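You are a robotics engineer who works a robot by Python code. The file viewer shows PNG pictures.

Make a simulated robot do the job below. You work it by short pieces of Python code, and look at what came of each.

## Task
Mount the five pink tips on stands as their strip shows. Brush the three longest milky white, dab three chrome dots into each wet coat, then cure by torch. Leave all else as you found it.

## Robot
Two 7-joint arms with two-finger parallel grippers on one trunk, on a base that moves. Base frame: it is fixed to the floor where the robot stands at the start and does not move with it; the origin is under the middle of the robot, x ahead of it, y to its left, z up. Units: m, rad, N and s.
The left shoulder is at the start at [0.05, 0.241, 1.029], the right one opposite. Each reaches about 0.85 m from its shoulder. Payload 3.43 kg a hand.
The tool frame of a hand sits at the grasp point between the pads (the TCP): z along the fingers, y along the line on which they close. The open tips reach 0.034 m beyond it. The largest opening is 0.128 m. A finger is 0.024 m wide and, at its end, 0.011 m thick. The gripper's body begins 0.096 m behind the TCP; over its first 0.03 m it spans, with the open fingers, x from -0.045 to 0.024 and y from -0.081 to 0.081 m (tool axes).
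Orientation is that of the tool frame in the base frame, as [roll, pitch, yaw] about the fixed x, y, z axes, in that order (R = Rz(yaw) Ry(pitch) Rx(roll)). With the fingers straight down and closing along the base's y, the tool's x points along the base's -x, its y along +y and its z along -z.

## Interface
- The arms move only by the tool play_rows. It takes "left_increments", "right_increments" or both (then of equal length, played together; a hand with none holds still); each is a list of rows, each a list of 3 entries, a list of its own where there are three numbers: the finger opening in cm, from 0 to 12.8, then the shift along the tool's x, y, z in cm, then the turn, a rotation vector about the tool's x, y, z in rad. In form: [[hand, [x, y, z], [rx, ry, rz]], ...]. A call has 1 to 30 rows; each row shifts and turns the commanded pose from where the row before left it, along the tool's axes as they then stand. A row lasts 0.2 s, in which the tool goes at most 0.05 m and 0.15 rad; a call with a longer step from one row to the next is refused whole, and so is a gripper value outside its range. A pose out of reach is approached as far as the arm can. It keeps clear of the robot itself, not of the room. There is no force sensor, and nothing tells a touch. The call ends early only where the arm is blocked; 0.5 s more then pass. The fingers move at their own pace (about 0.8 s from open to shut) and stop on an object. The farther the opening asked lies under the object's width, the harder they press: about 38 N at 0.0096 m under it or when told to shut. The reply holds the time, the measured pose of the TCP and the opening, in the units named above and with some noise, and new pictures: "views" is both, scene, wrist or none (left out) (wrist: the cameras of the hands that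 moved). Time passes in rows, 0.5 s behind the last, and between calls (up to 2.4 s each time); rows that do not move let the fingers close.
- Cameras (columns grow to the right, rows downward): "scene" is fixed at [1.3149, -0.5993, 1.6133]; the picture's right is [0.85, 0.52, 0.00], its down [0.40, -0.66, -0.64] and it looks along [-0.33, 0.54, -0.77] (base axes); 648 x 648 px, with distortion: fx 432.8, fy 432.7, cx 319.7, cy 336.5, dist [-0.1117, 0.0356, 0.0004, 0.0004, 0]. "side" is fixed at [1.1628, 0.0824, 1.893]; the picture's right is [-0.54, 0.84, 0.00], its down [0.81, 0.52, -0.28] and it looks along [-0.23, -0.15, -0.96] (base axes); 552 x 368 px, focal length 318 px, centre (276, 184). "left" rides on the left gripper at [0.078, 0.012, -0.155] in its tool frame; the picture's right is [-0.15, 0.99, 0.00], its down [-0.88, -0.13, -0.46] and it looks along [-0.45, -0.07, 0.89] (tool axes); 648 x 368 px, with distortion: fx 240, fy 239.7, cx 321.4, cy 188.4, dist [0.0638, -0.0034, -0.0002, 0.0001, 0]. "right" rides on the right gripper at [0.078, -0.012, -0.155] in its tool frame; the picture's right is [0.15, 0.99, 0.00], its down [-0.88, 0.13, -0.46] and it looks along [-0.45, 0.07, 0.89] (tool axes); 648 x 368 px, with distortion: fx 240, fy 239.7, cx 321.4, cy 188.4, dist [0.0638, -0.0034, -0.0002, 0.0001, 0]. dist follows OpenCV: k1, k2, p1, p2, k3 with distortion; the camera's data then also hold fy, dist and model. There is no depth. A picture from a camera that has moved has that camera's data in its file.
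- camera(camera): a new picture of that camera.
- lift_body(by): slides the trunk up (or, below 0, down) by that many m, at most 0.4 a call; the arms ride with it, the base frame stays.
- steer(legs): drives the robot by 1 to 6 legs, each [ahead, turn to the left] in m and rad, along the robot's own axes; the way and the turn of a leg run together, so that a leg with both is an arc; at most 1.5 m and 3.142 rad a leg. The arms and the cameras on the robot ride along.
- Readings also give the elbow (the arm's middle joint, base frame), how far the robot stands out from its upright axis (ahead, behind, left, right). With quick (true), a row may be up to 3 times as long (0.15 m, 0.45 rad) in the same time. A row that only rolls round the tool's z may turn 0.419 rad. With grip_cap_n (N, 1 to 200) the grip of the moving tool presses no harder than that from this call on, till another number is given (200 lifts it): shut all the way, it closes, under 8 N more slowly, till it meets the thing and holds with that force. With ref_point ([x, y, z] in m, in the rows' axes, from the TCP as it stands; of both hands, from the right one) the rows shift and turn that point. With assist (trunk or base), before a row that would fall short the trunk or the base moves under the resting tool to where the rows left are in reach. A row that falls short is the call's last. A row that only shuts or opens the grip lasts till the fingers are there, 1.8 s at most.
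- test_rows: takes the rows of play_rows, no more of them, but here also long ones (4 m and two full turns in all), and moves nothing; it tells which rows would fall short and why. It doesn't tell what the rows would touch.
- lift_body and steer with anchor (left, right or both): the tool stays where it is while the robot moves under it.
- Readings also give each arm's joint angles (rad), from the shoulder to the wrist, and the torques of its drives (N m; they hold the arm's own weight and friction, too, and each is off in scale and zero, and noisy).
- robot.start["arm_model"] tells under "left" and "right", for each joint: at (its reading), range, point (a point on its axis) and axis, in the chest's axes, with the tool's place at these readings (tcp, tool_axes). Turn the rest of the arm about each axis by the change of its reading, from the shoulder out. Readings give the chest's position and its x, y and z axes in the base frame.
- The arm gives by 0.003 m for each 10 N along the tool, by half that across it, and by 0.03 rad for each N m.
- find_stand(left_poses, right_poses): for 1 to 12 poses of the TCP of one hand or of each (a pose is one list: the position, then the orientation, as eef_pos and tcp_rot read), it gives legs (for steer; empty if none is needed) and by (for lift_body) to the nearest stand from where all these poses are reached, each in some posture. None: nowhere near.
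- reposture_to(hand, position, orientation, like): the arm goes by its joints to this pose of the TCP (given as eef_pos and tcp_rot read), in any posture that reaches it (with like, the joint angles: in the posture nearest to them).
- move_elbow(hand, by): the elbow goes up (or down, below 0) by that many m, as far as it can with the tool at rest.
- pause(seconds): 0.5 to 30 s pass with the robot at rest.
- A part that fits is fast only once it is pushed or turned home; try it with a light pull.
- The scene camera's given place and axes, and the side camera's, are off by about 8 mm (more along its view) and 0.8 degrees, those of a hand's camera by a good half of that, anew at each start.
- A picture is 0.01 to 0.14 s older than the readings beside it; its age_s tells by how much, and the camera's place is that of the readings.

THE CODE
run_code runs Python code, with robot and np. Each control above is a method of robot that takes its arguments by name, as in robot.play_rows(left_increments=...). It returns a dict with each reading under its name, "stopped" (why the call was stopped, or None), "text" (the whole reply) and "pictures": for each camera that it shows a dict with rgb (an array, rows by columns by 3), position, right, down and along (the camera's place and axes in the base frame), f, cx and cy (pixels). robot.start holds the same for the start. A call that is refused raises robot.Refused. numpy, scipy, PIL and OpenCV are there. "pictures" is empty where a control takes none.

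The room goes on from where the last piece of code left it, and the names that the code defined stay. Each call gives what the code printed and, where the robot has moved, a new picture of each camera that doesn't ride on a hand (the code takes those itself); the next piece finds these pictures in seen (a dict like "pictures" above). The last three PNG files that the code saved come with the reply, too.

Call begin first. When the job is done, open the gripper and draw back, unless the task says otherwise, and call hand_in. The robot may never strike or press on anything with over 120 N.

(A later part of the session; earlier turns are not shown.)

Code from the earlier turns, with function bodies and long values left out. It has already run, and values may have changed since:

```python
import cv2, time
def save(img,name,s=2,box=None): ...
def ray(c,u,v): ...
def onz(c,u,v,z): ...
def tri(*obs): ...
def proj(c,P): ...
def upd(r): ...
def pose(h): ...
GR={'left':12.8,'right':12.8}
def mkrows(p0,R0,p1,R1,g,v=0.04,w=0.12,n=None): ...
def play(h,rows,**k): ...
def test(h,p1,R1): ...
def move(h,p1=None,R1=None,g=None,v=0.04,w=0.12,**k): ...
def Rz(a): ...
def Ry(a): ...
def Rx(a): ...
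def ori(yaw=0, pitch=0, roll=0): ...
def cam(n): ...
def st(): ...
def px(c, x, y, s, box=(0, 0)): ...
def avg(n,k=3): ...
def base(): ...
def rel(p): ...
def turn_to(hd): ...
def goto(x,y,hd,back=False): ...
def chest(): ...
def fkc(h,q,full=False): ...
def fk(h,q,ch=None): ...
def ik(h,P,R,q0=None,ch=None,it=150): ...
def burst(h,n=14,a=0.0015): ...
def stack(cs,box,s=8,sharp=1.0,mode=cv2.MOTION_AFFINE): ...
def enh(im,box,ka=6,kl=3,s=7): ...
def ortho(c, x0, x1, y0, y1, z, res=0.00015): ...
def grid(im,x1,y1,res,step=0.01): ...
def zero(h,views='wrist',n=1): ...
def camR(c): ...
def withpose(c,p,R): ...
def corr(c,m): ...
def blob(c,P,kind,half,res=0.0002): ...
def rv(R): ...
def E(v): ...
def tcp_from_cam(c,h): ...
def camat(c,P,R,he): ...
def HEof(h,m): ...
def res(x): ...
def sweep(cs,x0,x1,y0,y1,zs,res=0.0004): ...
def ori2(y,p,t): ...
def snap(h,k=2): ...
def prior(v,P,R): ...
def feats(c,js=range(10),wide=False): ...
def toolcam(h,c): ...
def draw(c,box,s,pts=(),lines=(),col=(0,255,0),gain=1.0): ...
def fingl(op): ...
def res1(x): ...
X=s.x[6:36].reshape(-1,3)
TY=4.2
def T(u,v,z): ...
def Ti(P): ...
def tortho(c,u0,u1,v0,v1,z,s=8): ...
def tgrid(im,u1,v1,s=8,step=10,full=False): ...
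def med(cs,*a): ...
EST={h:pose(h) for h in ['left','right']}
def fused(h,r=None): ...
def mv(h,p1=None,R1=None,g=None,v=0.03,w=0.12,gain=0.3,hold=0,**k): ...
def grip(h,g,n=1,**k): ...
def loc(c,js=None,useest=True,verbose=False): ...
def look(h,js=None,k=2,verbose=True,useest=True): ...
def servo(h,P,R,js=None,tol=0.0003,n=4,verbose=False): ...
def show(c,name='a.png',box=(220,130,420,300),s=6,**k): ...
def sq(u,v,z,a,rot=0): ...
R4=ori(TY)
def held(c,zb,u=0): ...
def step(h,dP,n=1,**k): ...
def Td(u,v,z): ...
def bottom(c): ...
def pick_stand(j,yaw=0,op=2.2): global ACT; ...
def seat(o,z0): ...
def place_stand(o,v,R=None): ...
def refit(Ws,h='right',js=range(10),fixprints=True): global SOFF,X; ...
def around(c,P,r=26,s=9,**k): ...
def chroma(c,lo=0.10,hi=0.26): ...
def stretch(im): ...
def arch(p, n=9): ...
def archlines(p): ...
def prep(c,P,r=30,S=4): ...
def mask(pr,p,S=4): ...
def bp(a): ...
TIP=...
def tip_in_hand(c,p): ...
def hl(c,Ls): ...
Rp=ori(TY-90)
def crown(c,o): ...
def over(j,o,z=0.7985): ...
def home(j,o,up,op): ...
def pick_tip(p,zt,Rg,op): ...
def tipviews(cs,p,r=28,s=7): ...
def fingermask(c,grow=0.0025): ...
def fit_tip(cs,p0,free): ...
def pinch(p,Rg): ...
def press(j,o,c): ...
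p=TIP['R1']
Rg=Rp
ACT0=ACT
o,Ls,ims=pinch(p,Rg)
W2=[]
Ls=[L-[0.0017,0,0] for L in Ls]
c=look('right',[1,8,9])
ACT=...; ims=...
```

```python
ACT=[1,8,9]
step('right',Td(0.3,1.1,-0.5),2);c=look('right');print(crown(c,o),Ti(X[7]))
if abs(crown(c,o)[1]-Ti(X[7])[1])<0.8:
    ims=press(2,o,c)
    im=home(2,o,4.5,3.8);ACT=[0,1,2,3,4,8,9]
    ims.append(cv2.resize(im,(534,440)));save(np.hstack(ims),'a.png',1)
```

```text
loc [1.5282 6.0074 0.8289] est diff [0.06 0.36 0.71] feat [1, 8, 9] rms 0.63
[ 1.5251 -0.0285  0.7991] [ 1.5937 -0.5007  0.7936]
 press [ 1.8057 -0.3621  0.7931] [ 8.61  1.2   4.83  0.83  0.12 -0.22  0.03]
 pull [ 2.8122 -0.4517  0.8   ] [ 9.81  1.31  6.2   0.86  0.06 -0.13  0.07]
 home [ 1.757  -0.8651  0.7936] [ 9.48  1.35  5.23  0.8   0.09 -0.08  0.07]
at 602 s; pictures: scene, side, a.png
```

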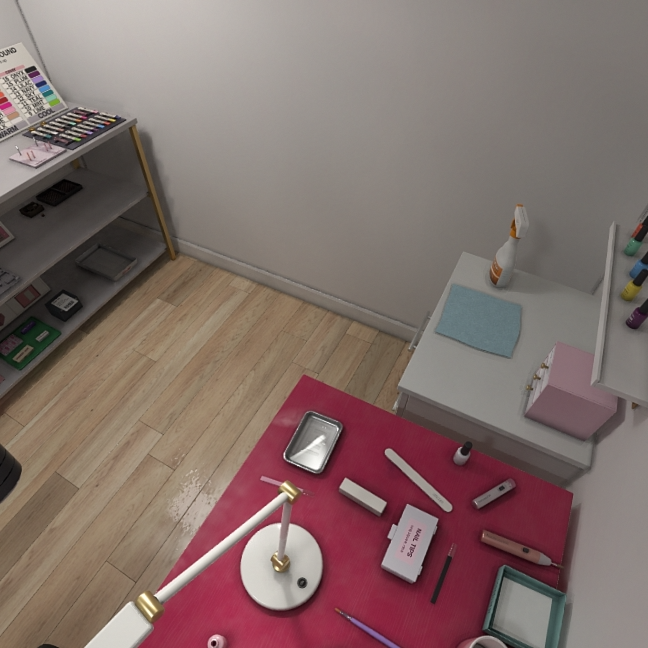

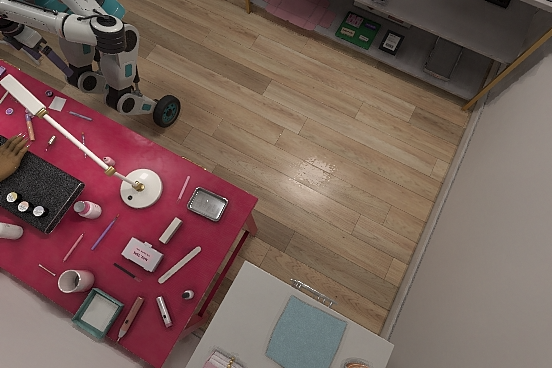

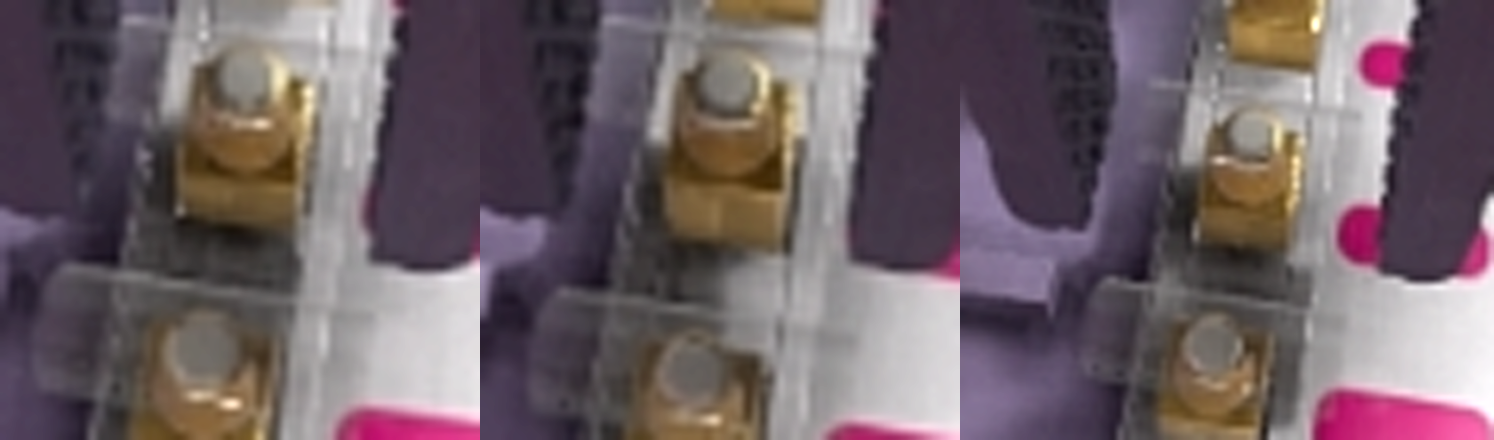

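```python
def to_floor(p,dest):
    js=[0,1,2,3,4]
    mv('right',np.r_[EST['right'][0][:2],0.86],None)
    mv('right',T(p[0]+0.8,p[1],0.86),R4,g=1.9);c=look('right',js)
    mv('right',T(p[0]+0.8,p[1],0.812),R4,v=0.012);c=look('right',js)
    mv('right',T(p[0]+0.8,p[1],0.802),R4,v=0.005,gain=0);c=look('right',js)
    mv('right',T(p[0]+0.8,p[1],0.7938),R4,v=0.003,gain=0);c=look('right',js);print(c['tq'])
    ims=[draw(c,(285,170,365,245),6,lines=archlines(p),gain=1.3)]
    assert c['Pt'][2]<0.7958
    op=grip('right',0,grip_cap_n=4);print('op',op);c=look('right',js);ims.append(draw(c,(285,170,365,245),6,gain=1.3))
    mv('right',c['Pt']+[0,0,0.015],R4,v=0.005);c=look('right',js);print('op',c['op']);ims.append(draw(c,(285,170,365,245),6,gain=1.3))
    if c['op']<0.0075: return ims,False
    mv('right',T(dest[0],dest[1],0.81),R4,v=0.02)
    mv('right',T(dest[0],dest[1],0.795),R4,v=0.006);c=look('right',[])
    mv('right',T(dest[0],dest[1],0.7886),R4,v=0.003,gain=0)
    grip('right',2.0)
    mv('right',T(dest[0],dest[1],0.835),R4,v=0.012)
    return ims,True
ims,ok=to_floor(TIP['R4'],(100,-20));print(ok)
save(np.hstack(ims),'a.png',1)
if ok:
    GR['right']=9;Wt=[]
    for pp,y in [((95,-20,0.835),0),((100,-20,0.835),-45),((100,-25,0.835),-90)]:
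        mv('right',T(*pp),ori(TY+y),hold=2);Wt.append(look('right',[],k=4))
    p,n,sc_=fit_tip(Wt,[99.5,-20,4.8,0,26.5,11,2.6],[0,1,3]);print(p,sc_)
    save(tipviews(Wt,p),'b.png',1)
```

```text
loc [ 41.1254 -19.9663   0.8595] est diff [ 0.41  0.21 -0.35] feat [0, 1, 2, 3] rms 0.8
loc [ 40.8414 -19.5139   0.8119] est diff [0.07 0.81 0.09] feat [0, 1, 2, 3] rms 0.63
loc [ 41.3973 -20.3879   0.8025] est diff [ 0.4  -0.06  0.47] feat [0, 1, 2, 3] rms 0.67
loc [ 39.867  -21.409    0.7936] est diff [-1.05 -1.19 -0.19] feat [0, 1, 2, 3] rms 0.79
[11.13  0.84  6.4   0.88  0.09 -0.01  0.07]
op 0.0097
loc [ 39.861  -21.3578   0.7937] est diff [-0.01  0.05  0.08] feat [0, 1, 2, 3] rms 0.42
loc [ 40.0439 -21.2594   0.8081] est diff [ 0.42  0.2  -0.37] feat [0, 1, 2, 3] rms 0.71
op 0.0104
loc [ 99.7858 -19.655    0.7954] est diff [-0.13  0.29  0.55] feat [] rms 0.85
True
loc [ 94.6278 -20.2924   0.834 ] est diff [-0.22 -0.2  -0.65] feat [] rms 0.42
loc [100.5438 -20.1545   0.8352] est diff [ 0.46 -0.02  0.26] feat [] rms 0.66
loc [100.4771 -25.5779   0.8349] est diff [ 0.26 -0.38 -0.02] feat [] rms 0.57
[100.9317 -20.6073   4.8     -0.1904  26.5     11.       2.6   ] 0.1108395258585612
at 629 s; pictures: scene, side, a.png, b.png
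```

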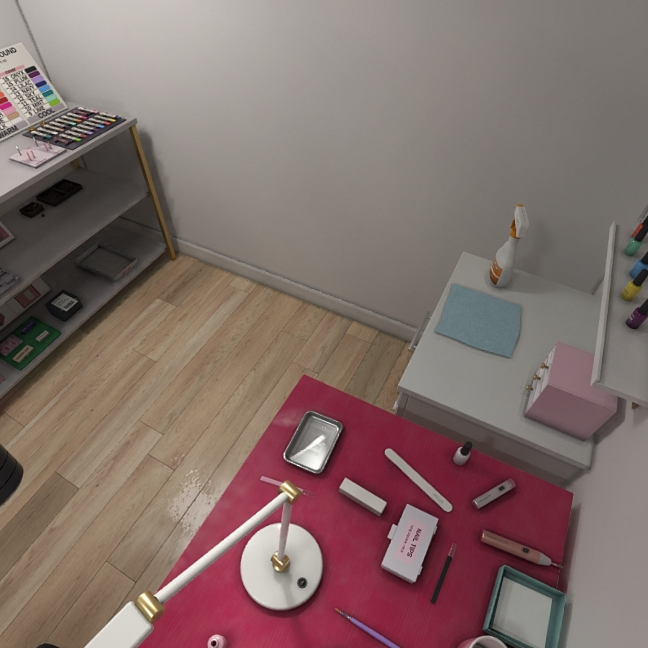

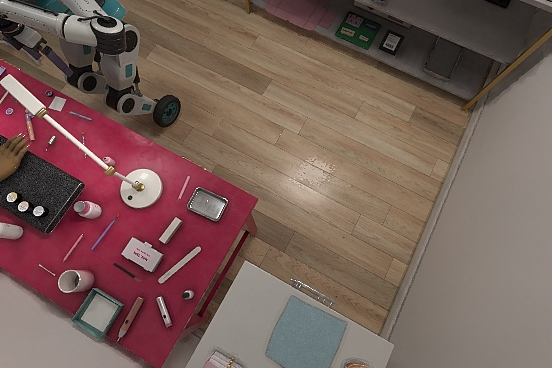

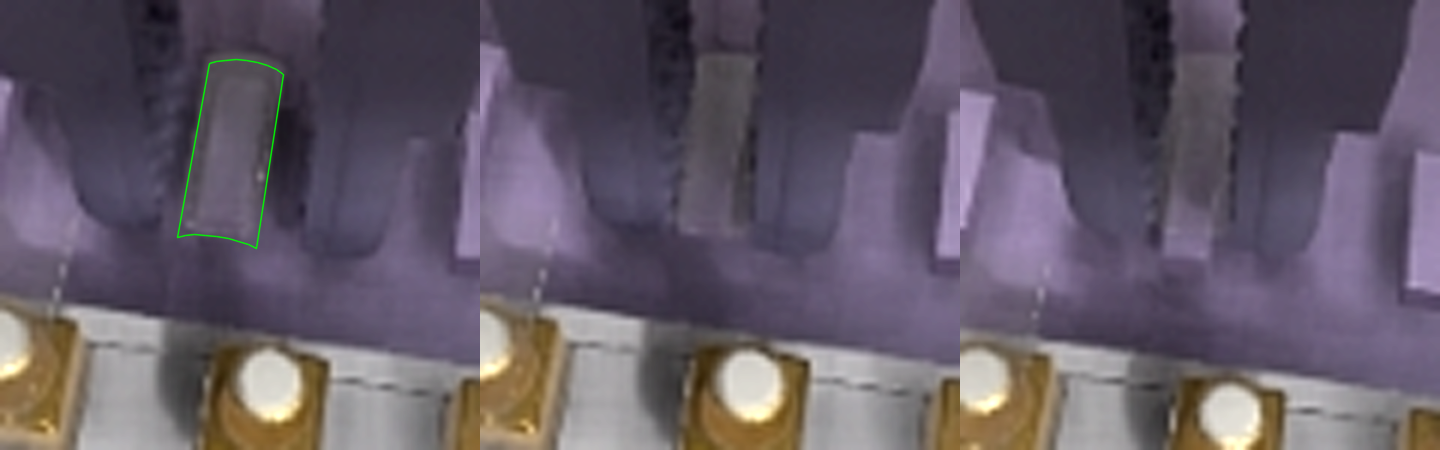

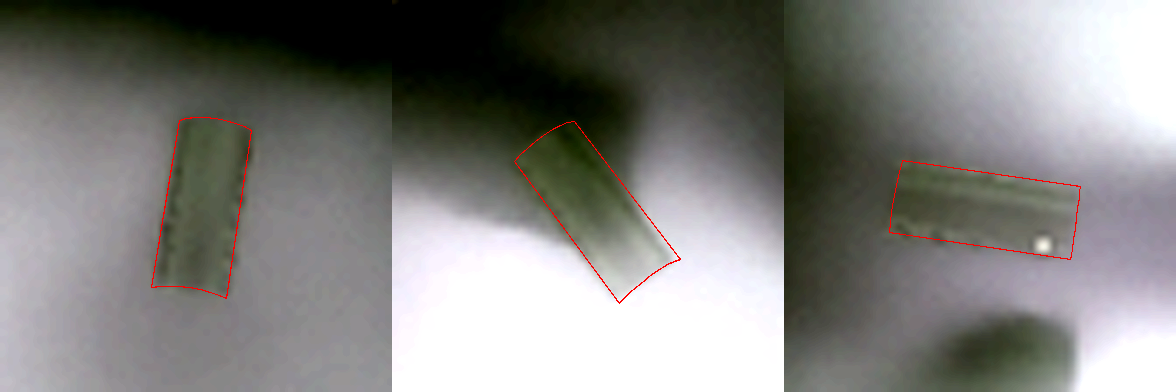

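```python
def floor_pick(p,op):
    global ACT
    Rg=ori(TY+p[3]-90);A0=ACT;ACT=[]
    grip('right',op)
    mv('right',T(p[0],p[1],0.805),Rg,v=0.012);c=look('right',[])
    mv('right',T(p[0],p[1],0.794),Rg,v=0.005,gain=0);c=look('right',[])
    mv('right',T(p[0],p[1],0.7881),Rg,v=0.002,gain=0);c=look('right',[],k=4);print(c['tq'])
    assert c['Pt'][2]<0.7897
    p1,n,sc_=fit_tip([c],p,[0,1]);print('refit',p1[:2]-p[:2],sc_)
    if np.abs(p1[:2]-p[:2]).max()<1.5: p=p.copy();p[:2]=(p1[:2]*2+p[:2])/3
    out=pinch(p,Rg);ACT=A0;return out
o,Ls,ims=floor_pick(p,3.5)
ACT=[1,2,9]
c=over(3,o,0.7995);print(c['tq'])
save(np.hstack(ims),'b.png',1)
save(np.hstack([draw(c,(285,170,365,240),9,lines=hl(c,Ls),gain=1.3),draw(c,(285,170,365,240),9,gain=1.3)]),'a.png',1)
```

```text
loc [101.5156 -21.2542   0.8058] est diff [ 0.36 -0.77  0.7 ] feat [] rms 0.94
loc [100.3222 -20.8698   0.7939] est diff [-0.59 -0.31 -0.07] feat [] rms 0.69
loc [101.5598 -19.558    0.7892] est diff [0.55 1.09 1.06] feat [] rms 0.64
[12.25  1.85  6.47  0.88  0.08 -0.05  0.05]
refit [1.115  0.1565] 0.23494955897331238
op 0.0262
loc [101.6514 -19.7822   0.7889] est diff [ 0.11 -0.22 -0.25] feat [] rms 0.76
crown in hand [-0.0007  0.0001  0.0315]
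loc [101.7453 -19.0957   0.8545] est diff [ 0.33  0.18 -0.46] feat [] rms 0.89
op 0.0258
loc [ -0.5939 -30.0883   0.8543] est diff [-1.62 -0.65 -0.5 ] feat [1, 2] rms 1.34
loc [  1.978  -29.6227   0.8397] est diff [ 0.74 -0.07  0.67] feat [0, 1, 2, 3, 5] rms 1.43
 c [ 0.3731 -0.2301 -0.0004] [0, 1, 2, 5]
[ 9.73  1.97  6.21  1.03  0.1  -0.09  0.1 ]
at 647 s; pictures: scene, side, b.png, a.png
```

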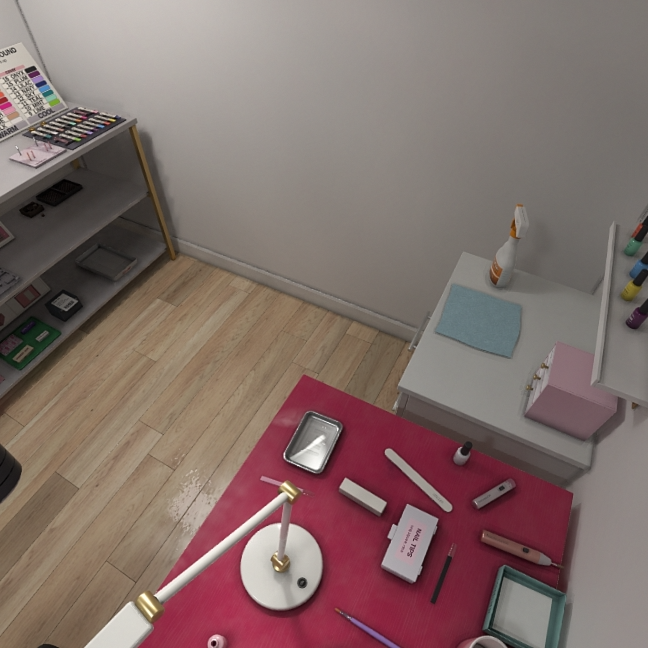

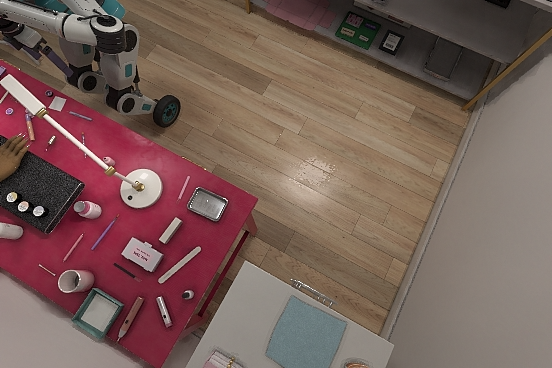

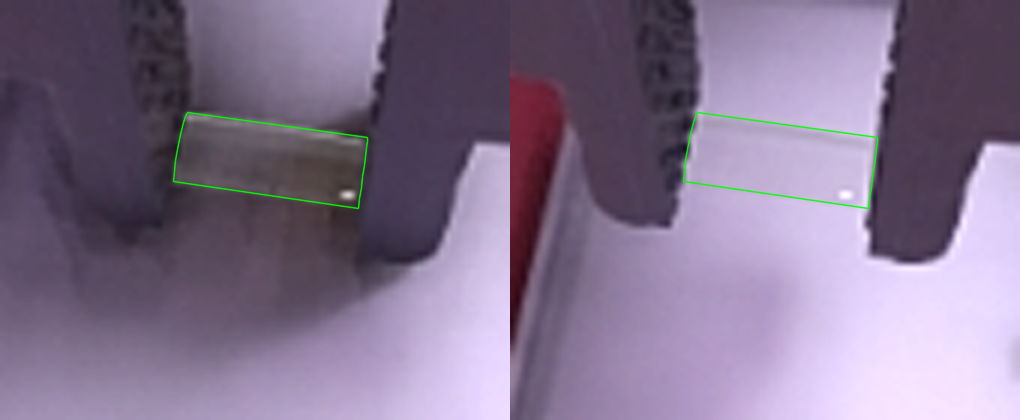

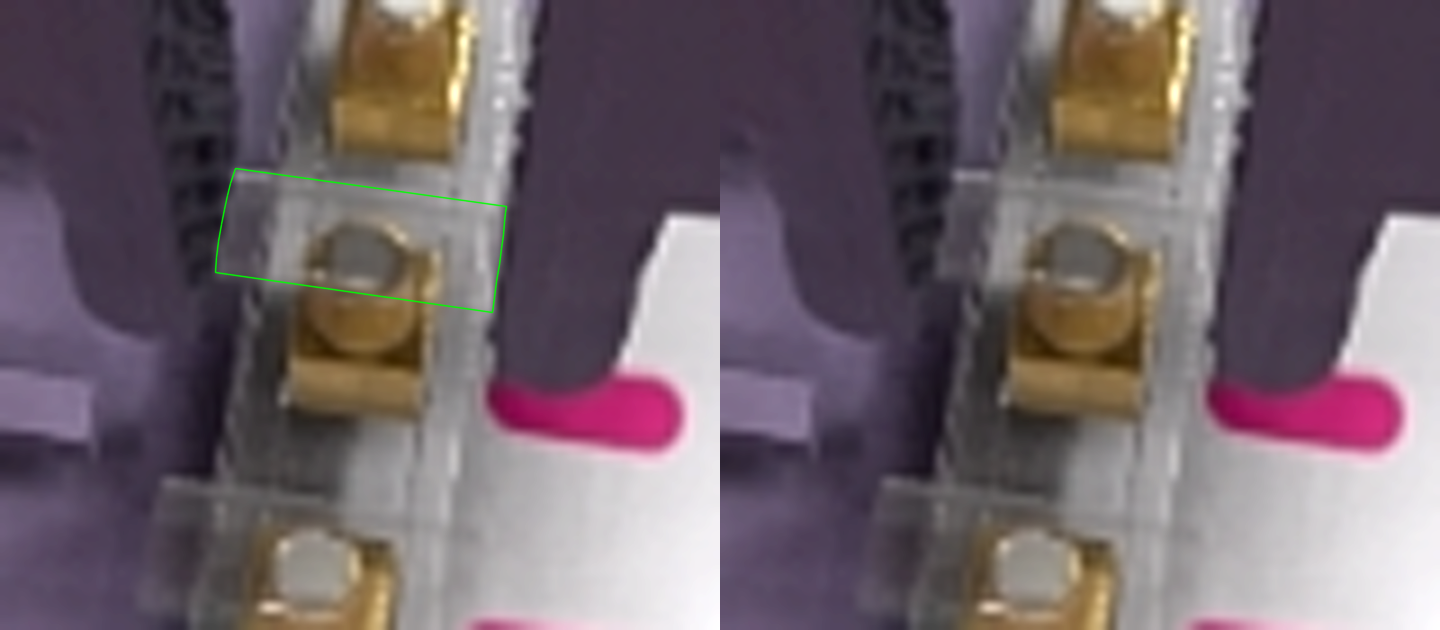

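```python
ims=press(3,o,c)
im=home(3,o,4.5,3.5);ims.append(cv2.resize(im,(534,440)));save(np.hstack(ims),'c.png',1)
ims,ok=to_floor(TIP['R2'],(100,-20));print(ok)
save(np.hstack(ims),'a.png',1)
if ok:
    GR['right']=9;Wt=[]
    for pp,y in [((95,-20,0.835),0),((100,-20,0.835),-45),((100,-25,0.835),-90)]:
        mv('right',T(*pp),ori(TY+y),hold=2);Wt.append(look('right',[],k=4))
    p,n,sc_=fit_tip(Wt,[100,-20.3,4.8,0,23.5,9.6,2.3],[0,1,3]);print(p,sc_)
    save(tipviews(Wt,p),'b.png',1)
```

```text
press [  2.105  -30.0756   0.7942] [ 7.69  1.46  4.42  0.42  0.13 -0.08  0.05]
 pull [  0.9027 -30.5784   0.8001] [9.44 1.14 5.85 0.75 0.23 0.03 0.05]
 home [  2.3908 -29.9298   0.7948] [ 8.2   1.51  5.07  0.53 -0.03 -0.26  0.08]
loc [41.2004 52.3415  0.8586] est diff [ 0.64 -0.13 -0.56] feat [0, 1, 2, 3] rms 1.19
  off target right [-2.3 -1.9 -0.5] [ 0.001  0.001 -0.003] 
loc [39.7552 51.095   0.8121] est diff [1.27 0.5  0.6 ] feat [0, 1, 2, 3] rms 1.08
loc [41.3624 53.2129  0.8031] est diff [0.4  0.84 1.06] feat [0, 1, 2, 3] rms 1.25
loc [41.2421 51.9992  0.7933] est diff [ 0.37 -0.37 -0.47] feat [0, 1, 2, 3] rms 1.19
[11.44  1.32  6.57  1.19  0.09  0.    0.05]
op 0.0088
loc [41.2015 51.8992  0.7933] est diff [-0.03 -0.1  -0.  ] feat [0, 1, 2, 3] rms 1.38
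loc [41.8203 52.5897  0.8085] est diff [ 0.74  0.36 -0.05] feat [0, 1, 2, 3] rms 1.37
op 0.0088
  off target right [-2.6 -0.6  1.3] [-0.002  0.002  0.006] 
loc [100.8675 -19.5666   0.7935] est diff [ 0.65  0.31 -1.02] feat [] rms 0.62
True
loc [ 94.8541 -21.158    0.835 ] est diff [ 0.   -0.69  0.07] feat [] rms 0.44
loc [100.5984 -18.9011   0.835 ] est diff [0.38 0.71 0.17] feat [] rms 0.66
loc [ 99.4881 -25.4008   0.8345] est diff [-0.2  -0.26 -0.27] feat [] rms 0.52
[100.5169 -20.3005   4.8     -0.0013  23.5      9.6      2.3   ] 0.09801427523295085
at 682 s; pictures: scene, side, c.png, a.png, b.png
```

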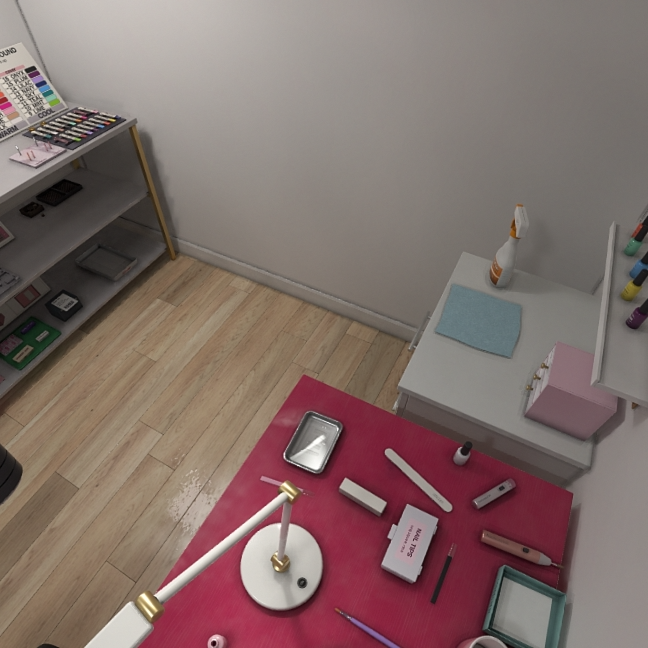

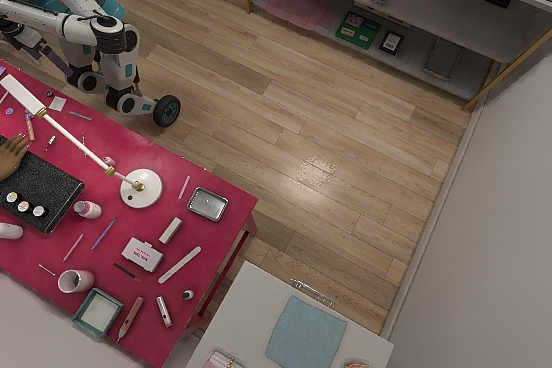

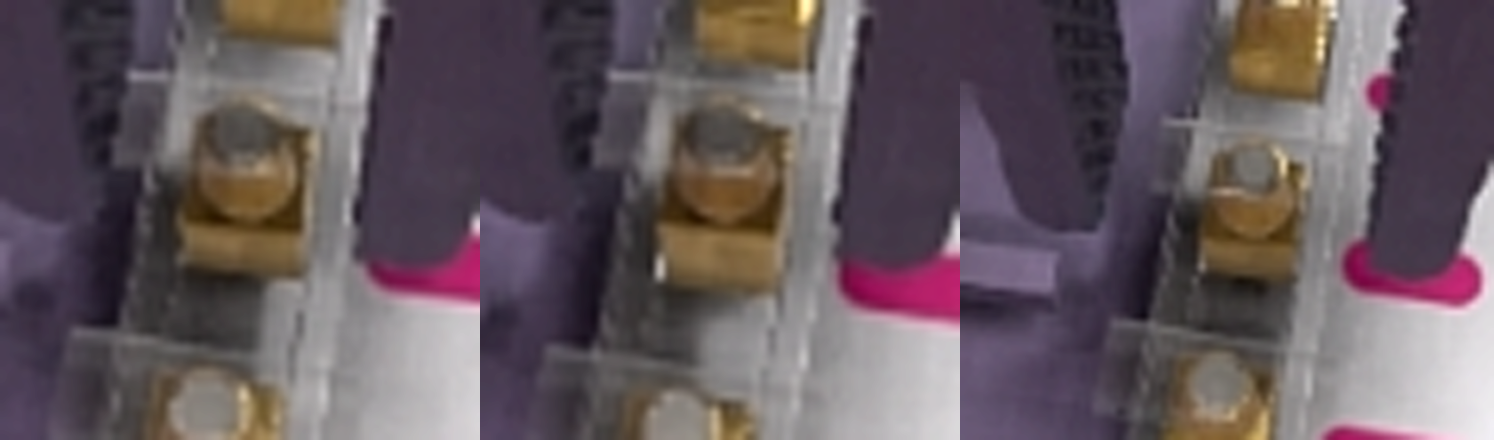

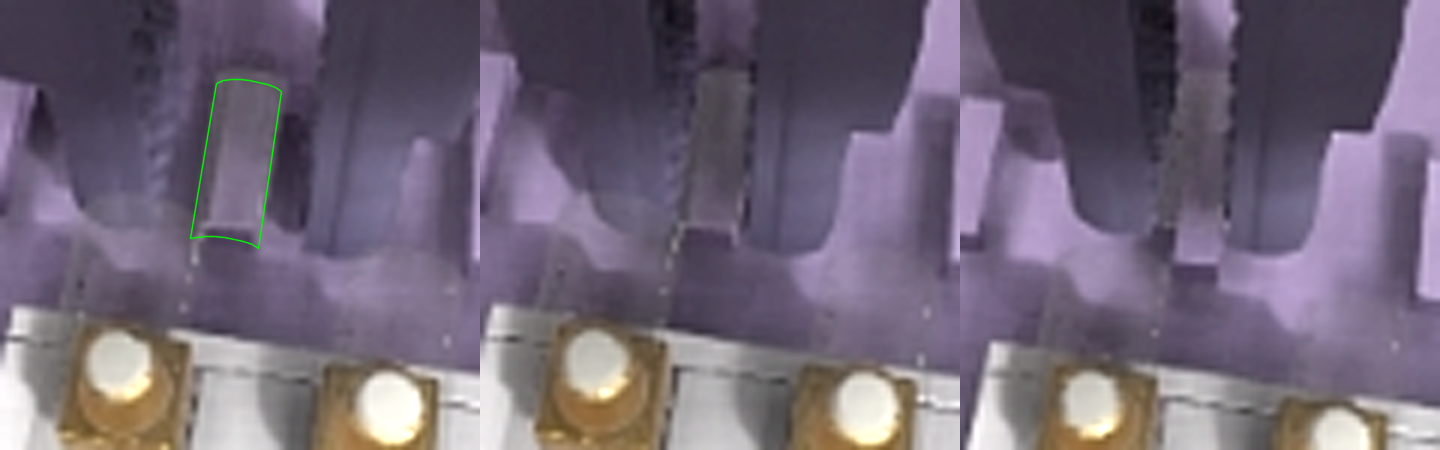

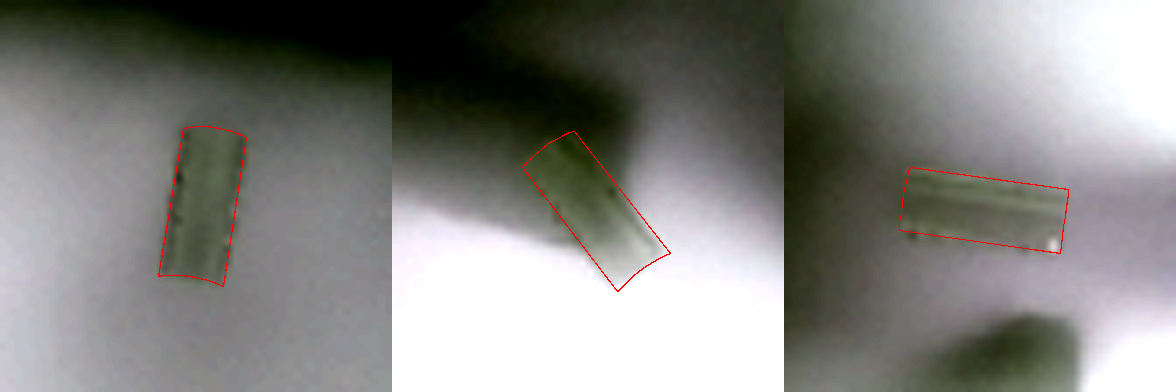

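```python
o,Ls,ims=floor_pick(p,3.2)
W2=[]
for pp,y in [((10,-20,0.86),-90),((10,-20,0.86),-45),((25,-30,0.86),0),((30,-60,0.85),0)]:
    mv('right',T(*pp),ori(TY+y));W2.append(snap('right'))
_=refit(W2)
ACT=[1,2,3]
def over(j,o,z=0.7985,js=None):
    u,v,_=Ti(X[5+j]);tcp=lambda z:T(u,v,z)-Rp@o
    mv('right',np.r_[tcp(0)[:2],0.855],Rp);c=look('right',js)
    mv('right',tcp(z+0.008),Rp,v=0.008,gain=0);c=look('right',js)
    tg=np.array([u,v,z])
    for i in range(5):
        e=tg-crown(c,o);e[2]*=1000
        if i and abs(e[0])<0.6 and abs(e[1])<0.45:break
        step('right',Td(e[0]*0.7,e[1]*0.7,e[2] if i==0 else -0.1),2);c=look('right',js,verbose=False);print(' c',crown(c,o)-tg,c['nf'])
    return c
c=over(4,o,0.7990,[1,2,3,7,8]);print(c['tq'])
save(np.hstack(ims),'b.png',1)
save(np.hstack([draw(c,(285,170,365,240),9,lines=hl(c,Ls),pts=[X[9]],gain=1.3),draw(c,(285,170,365,240),9,gain=1.3)]),'a.png',1)
```

```text
loc [ 99.9043 -19.8369   0.8041] est diff [-0.44  0.36 -0.72] feat [] rms 0.78
loc [100.8581 -20.4479   0.7947] est diff [ 0.35 -0.12  0.7 ] feat [] rms 0.86
loc [100.2197 -20.5076   0.7875] est diff [-0.28 -0.23 -0.64] feat [] rms 0.74
[12.49  0.88  6.58  0.46  0.05 -0.05  0.05]
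refit [-0.0617  1.0542] 0.1542690545320511
op 0.0232
loc [100.1714 -20.6997   0.7885] est diff [-0.03 -0.2   1.  ] feat [] rms 0.89
crown in hand [0.0009 0.0003 0.0314]
loc [100.2033 -20.9885   0.8545] est diff [-0.05 -0.32 -0.03] feat [] rms 0.89
op 0.0232
strip shift [-1.368  0.896  0.   ] -0.48000578926952736 nobs 25
[[-27.5499  61.019    0.7596]
 [-26.7255  31.0335   0.7598]
 [-25.7442   0.9972   0.7597]
 [-24.8798 -29.0455   0.7596]
 [-24.0198 -59.0827   0.7595]
 [  1.499   60.8176   0.7938]
 [  1.0776  30.998    0.7931]
 [  0.085    0.7684   0.7935]
 [  0.395  -29.1442   0.792 ]
 [  0.3885 -59.2947   0.792 ]]
loc [ -0.2872 -61.0349   0.8553] est diff [-0.56 -0.8   0.3 ] feat [1, 2, 3] rms 0.71
loc [  0.2578 -59.24     0.8383] est diff [-0.2   0.9  -0.06] feat [1, 2, 3, 8] rms 1.06
 c [0.1536 1.1508 0.0004] [1, 2, 3, 7, 8]
 c [-0.2489 -0.2757  0.0005] [1, 2, 3, 7, 8]
[ 8.87  1.83  6.07  0.78  0.07 -0.04  0.08]
at 712 s; pictures: scene, side, b.png, a.png
```

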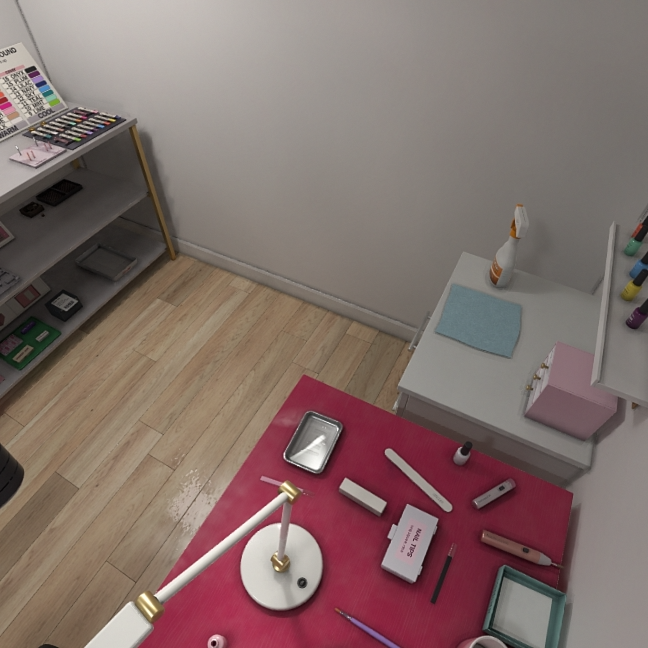

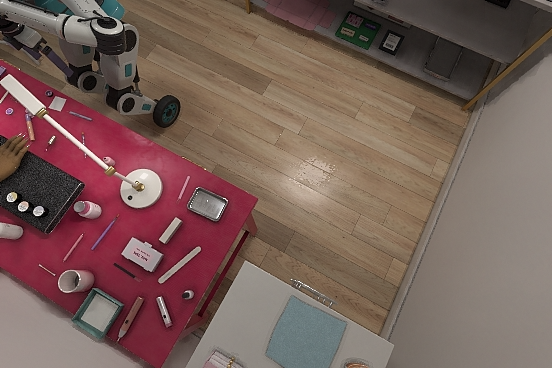

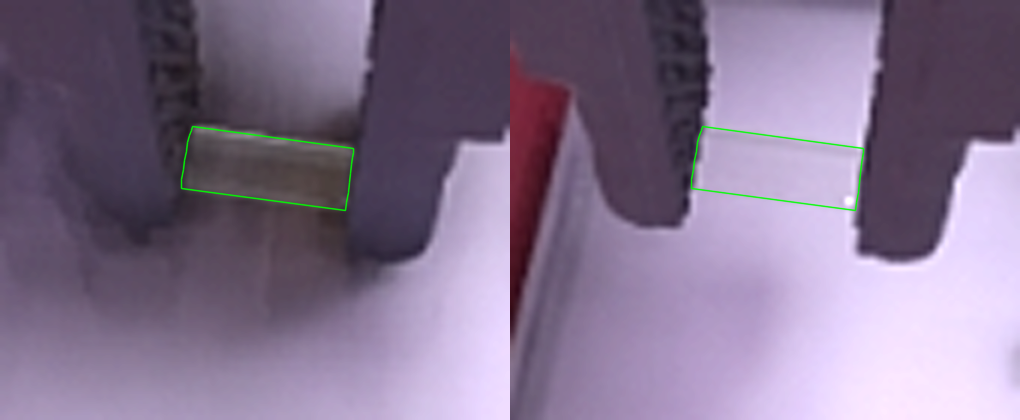

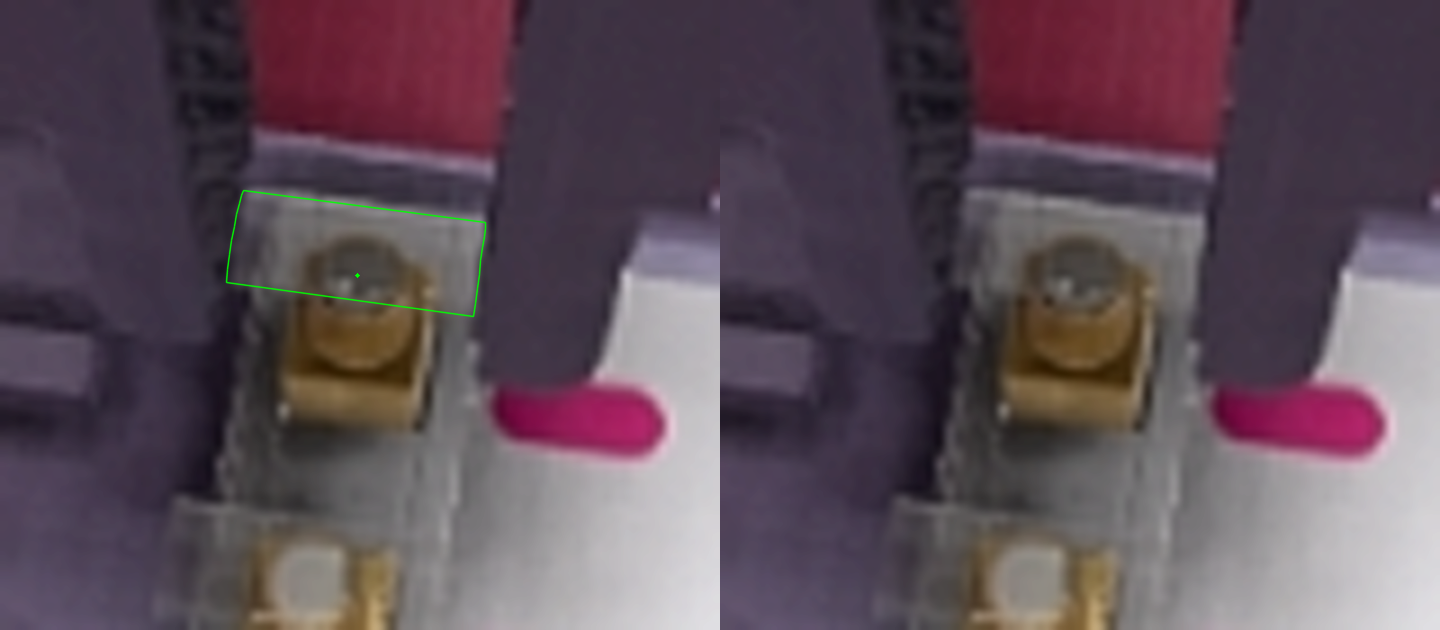

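```python
ACT=[1,2,3,7,8]
ims=press(4,o,c)
im=home(4,o,4.5,3.2);ims.append(cv2.resize(im,(534,440)));save(np.hstack(ims),'c.png',1)
GR['right']=12.8;W3=[]
for pp,y,pi in [((20,0,0.86),-90,0),((10,-10,0.85),-90,45),((20,0,0.85),-45,30),((40,0,0.85),0,50),((40,0,0.85),0,0),((20,30,0.85),0,0)]:
    mv('right',T(*pp),ori(TY+y,pi));W3.append(snap('right',4))
ACT=list(range(10));WC3=refit(W3)
save(np.vstack([draw(WC3[3],(150,235,500,368),4.4,gain=1.3),draw(WC3[4],(200,225,440,340),6.417,gain=1.1)[:,:1540]]),'a.png',1)
```

```text
press [  1.1611 -58.7282   0.7942] [ 7.31  1.93  4.45  0.41  0.03 -0.16  0.1 ]
 pull [  0.0731 -60.0158   0.7991] [8.6  2.96 5.89 0.92 0.05 0.13 0.03]
 home [  0.9836 -59.1596   0.7944] [ 7.29  2.37  4.65  0.69  0.02 -0.18  0.06]
  off target right [1.4 2.8 0. ] [ 0.002 -0.002 -0.007] 
  off target right [-1.6 -2.6  1.3] [ 0.002 -0.001 -0.001] 
  off target right [-0.9 -0.3  0.2] [0.056 0.038 0.067] clock: 732.0
left_eef_pos: [0.9938, -0.9347, 0.981]
left_tcp_rot: [-3.137, -0.007, -3.072]
left_opening: 0.1279
left_joint angles: [1.538, 1.311, -1.107, 2.499, 1.929, -1.829, 1.262]
left_joint torque
strip shift [0.2494 0.016  0.    ] 0.04756945238965806 nobs 38
[[-27.3503  61.0335   0.7596]
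 [-26.501   31.0487   0.7598]
 [-25.4948   1.0132   0.7597]
 [-24.6055 -29.0288   0.7596]
 [-23.7205 -59.0653   0.7595]
 [  1.2837  60.8689   0.7933]
 [  0.9846  30.8168   0.7933]
 [  0.3186   0.847    0.7933]
 [  0.2288 -29.3269   0.7934]
 [ -0.3313 -59.54     0.7936]]
at 736 s; pictures: scene, side, c.png, a.png
```

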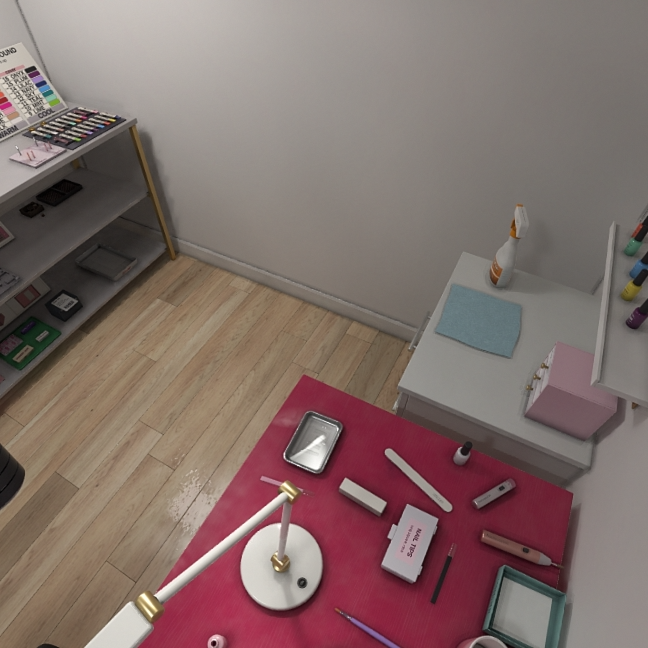

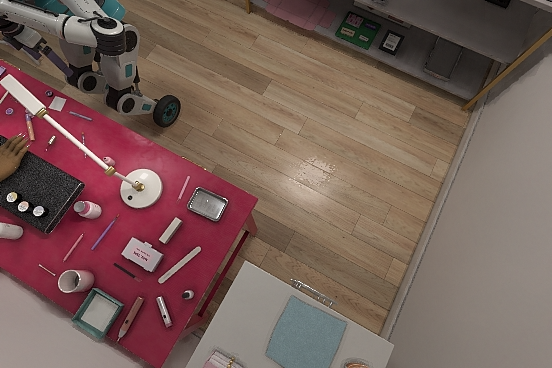

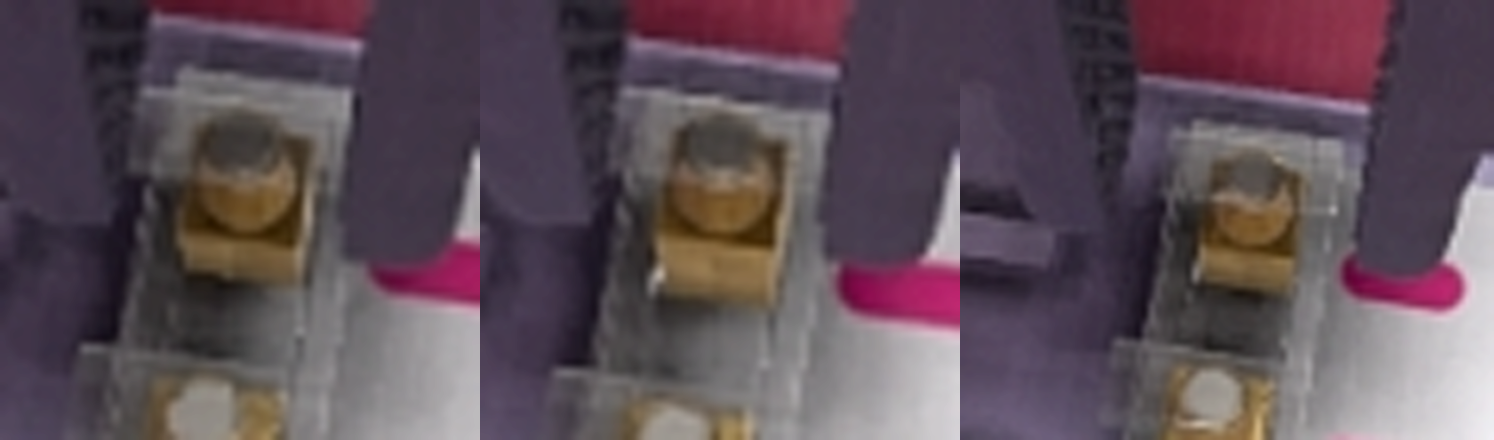

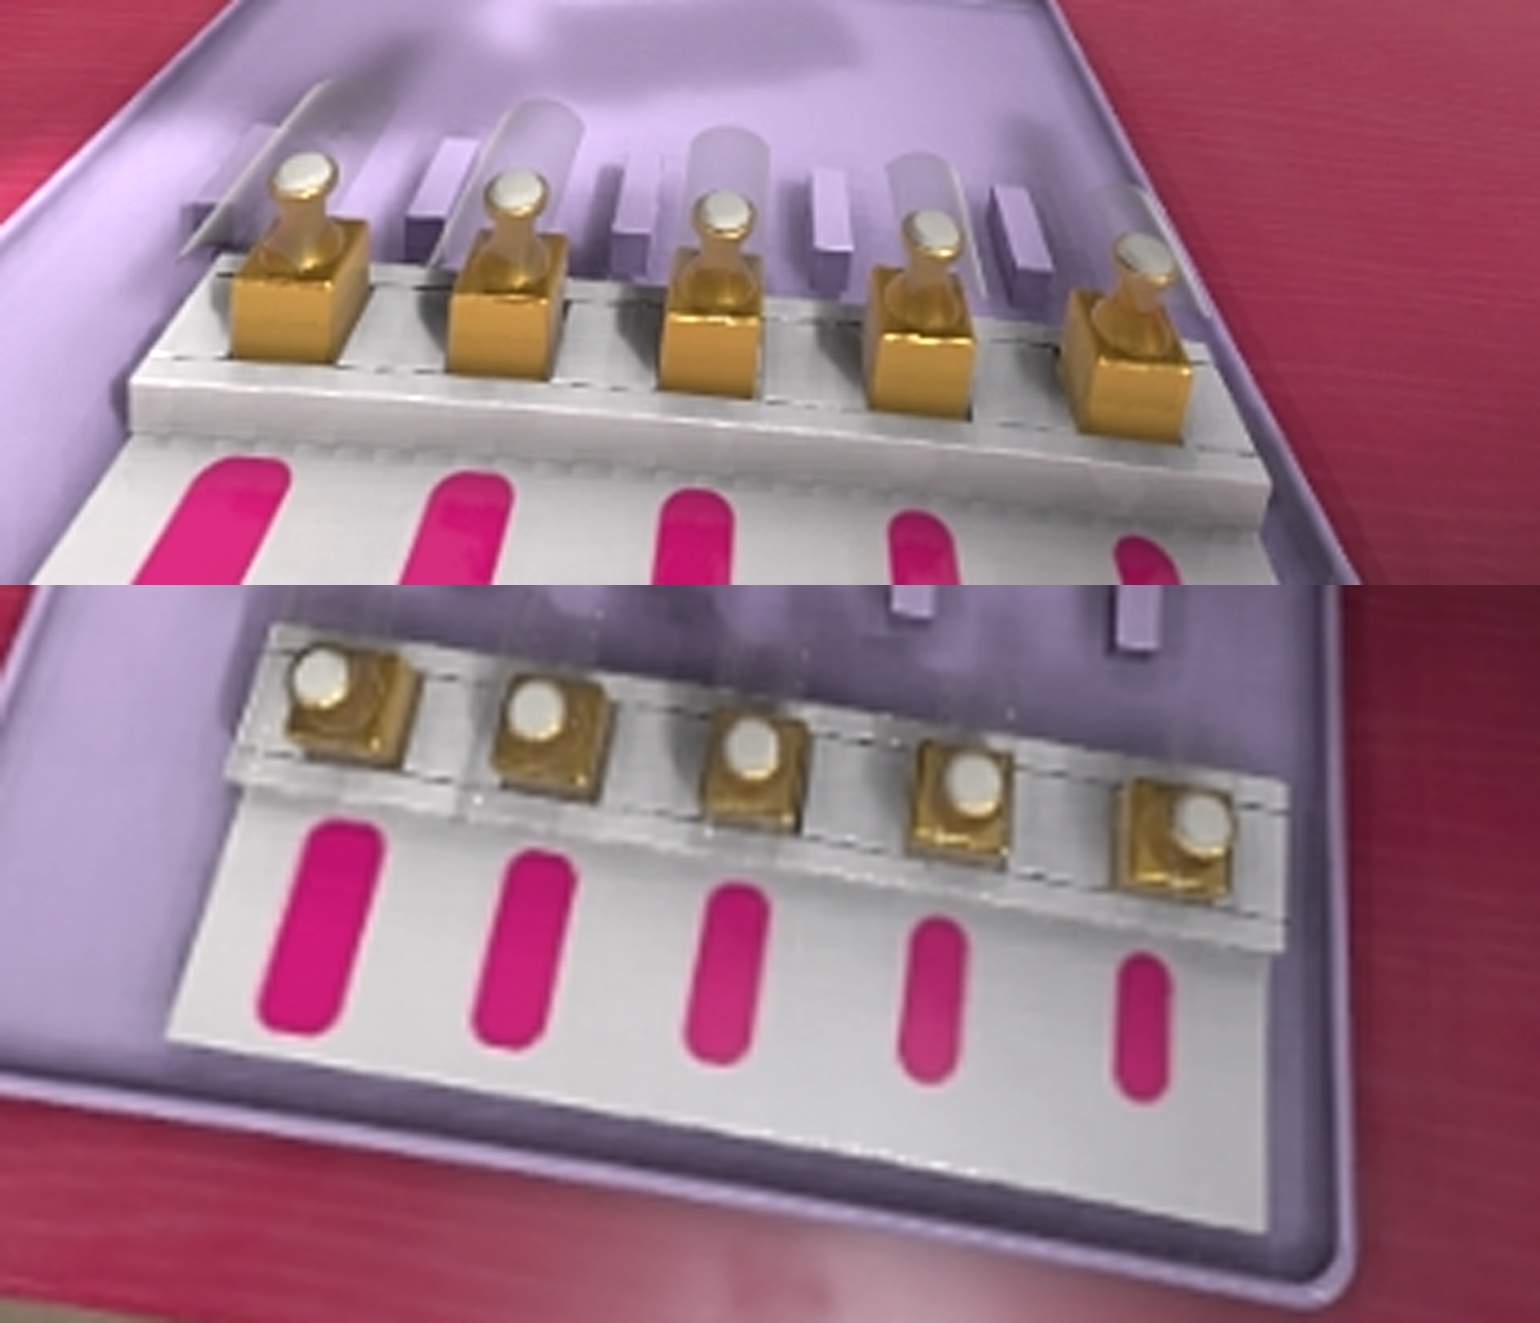

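```python
def lookw(h,k=3): return look(h,[],k=k,verbose=False)
mv('right',[1.2,-1.3,0.90],ori(TY))
BV=[]
for pp,y,pi in [((1.26,-1.26,0.87),20,25),((1.30,-1.24,0.88),-40,10),((1.31,-1.22,0.88),-85,10)]:
    print(ik('right',pp,ori(y,pi))[:2])
    mv('right',pp,ori(y,pi));BV.append(lookw('right'))
save(np.hstack([around(c,[1.325,-1.222,0.785],55,4.5,gain=1.2) for c in BV]),'a.png',1)
save(BV[-1]['rgb'][::-1,::-1],'b.png',2.2)
st()
```

```text
(array([ 1.8793,  0.4425, -2.082 ,  1.866 , -1.8492,  0.9479, -1.9017]), np.float64(1.681224460405489e-07))
(array([ 1.784 ,  0.1192, -1.9673,  1.2333, -1.4132,  1.3408, -1.3305]), np.float64(2.5697453157907855e-07))
(array([ 1.7235, -0.0716, -1.9744,  0.8668, -1.2981,  1.493 , -0.7318]), np.float64(2.0519870799675287e-06))
clock 744.2
left_eef_pos [0.9939, -0.9345, 0.9808]
left_tcp_rot [-3.137, -0.007, -3.072]
left_opening 0.1279
left_joint angles [1.539, 1.309, -1.103, 2.498, 1.934, -1.833, 1.262]
left_elbow [0.8711, -0.6738, 1.1325]
right_eef_pos [1.3089, -1.2184, 0.8793]
right_tcp_rot [3.141, 0.177, 1.658]
right_opening 0.1276
right_joint angles [1.731, -0.073, -1.988, 0.873, -1.283, 1.487, -0.731]
right_elbow [1.1111, -1.3986, 1.1642]
robot x, y, heading [0.7447, -1.2123, 0.042]
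chest position [0.7467, -1.2156, 1.127]
stands out [0.643, 0.28, 0.599, 0.295]
at 744 s; pictures: scene, side, a.png, b.png
```

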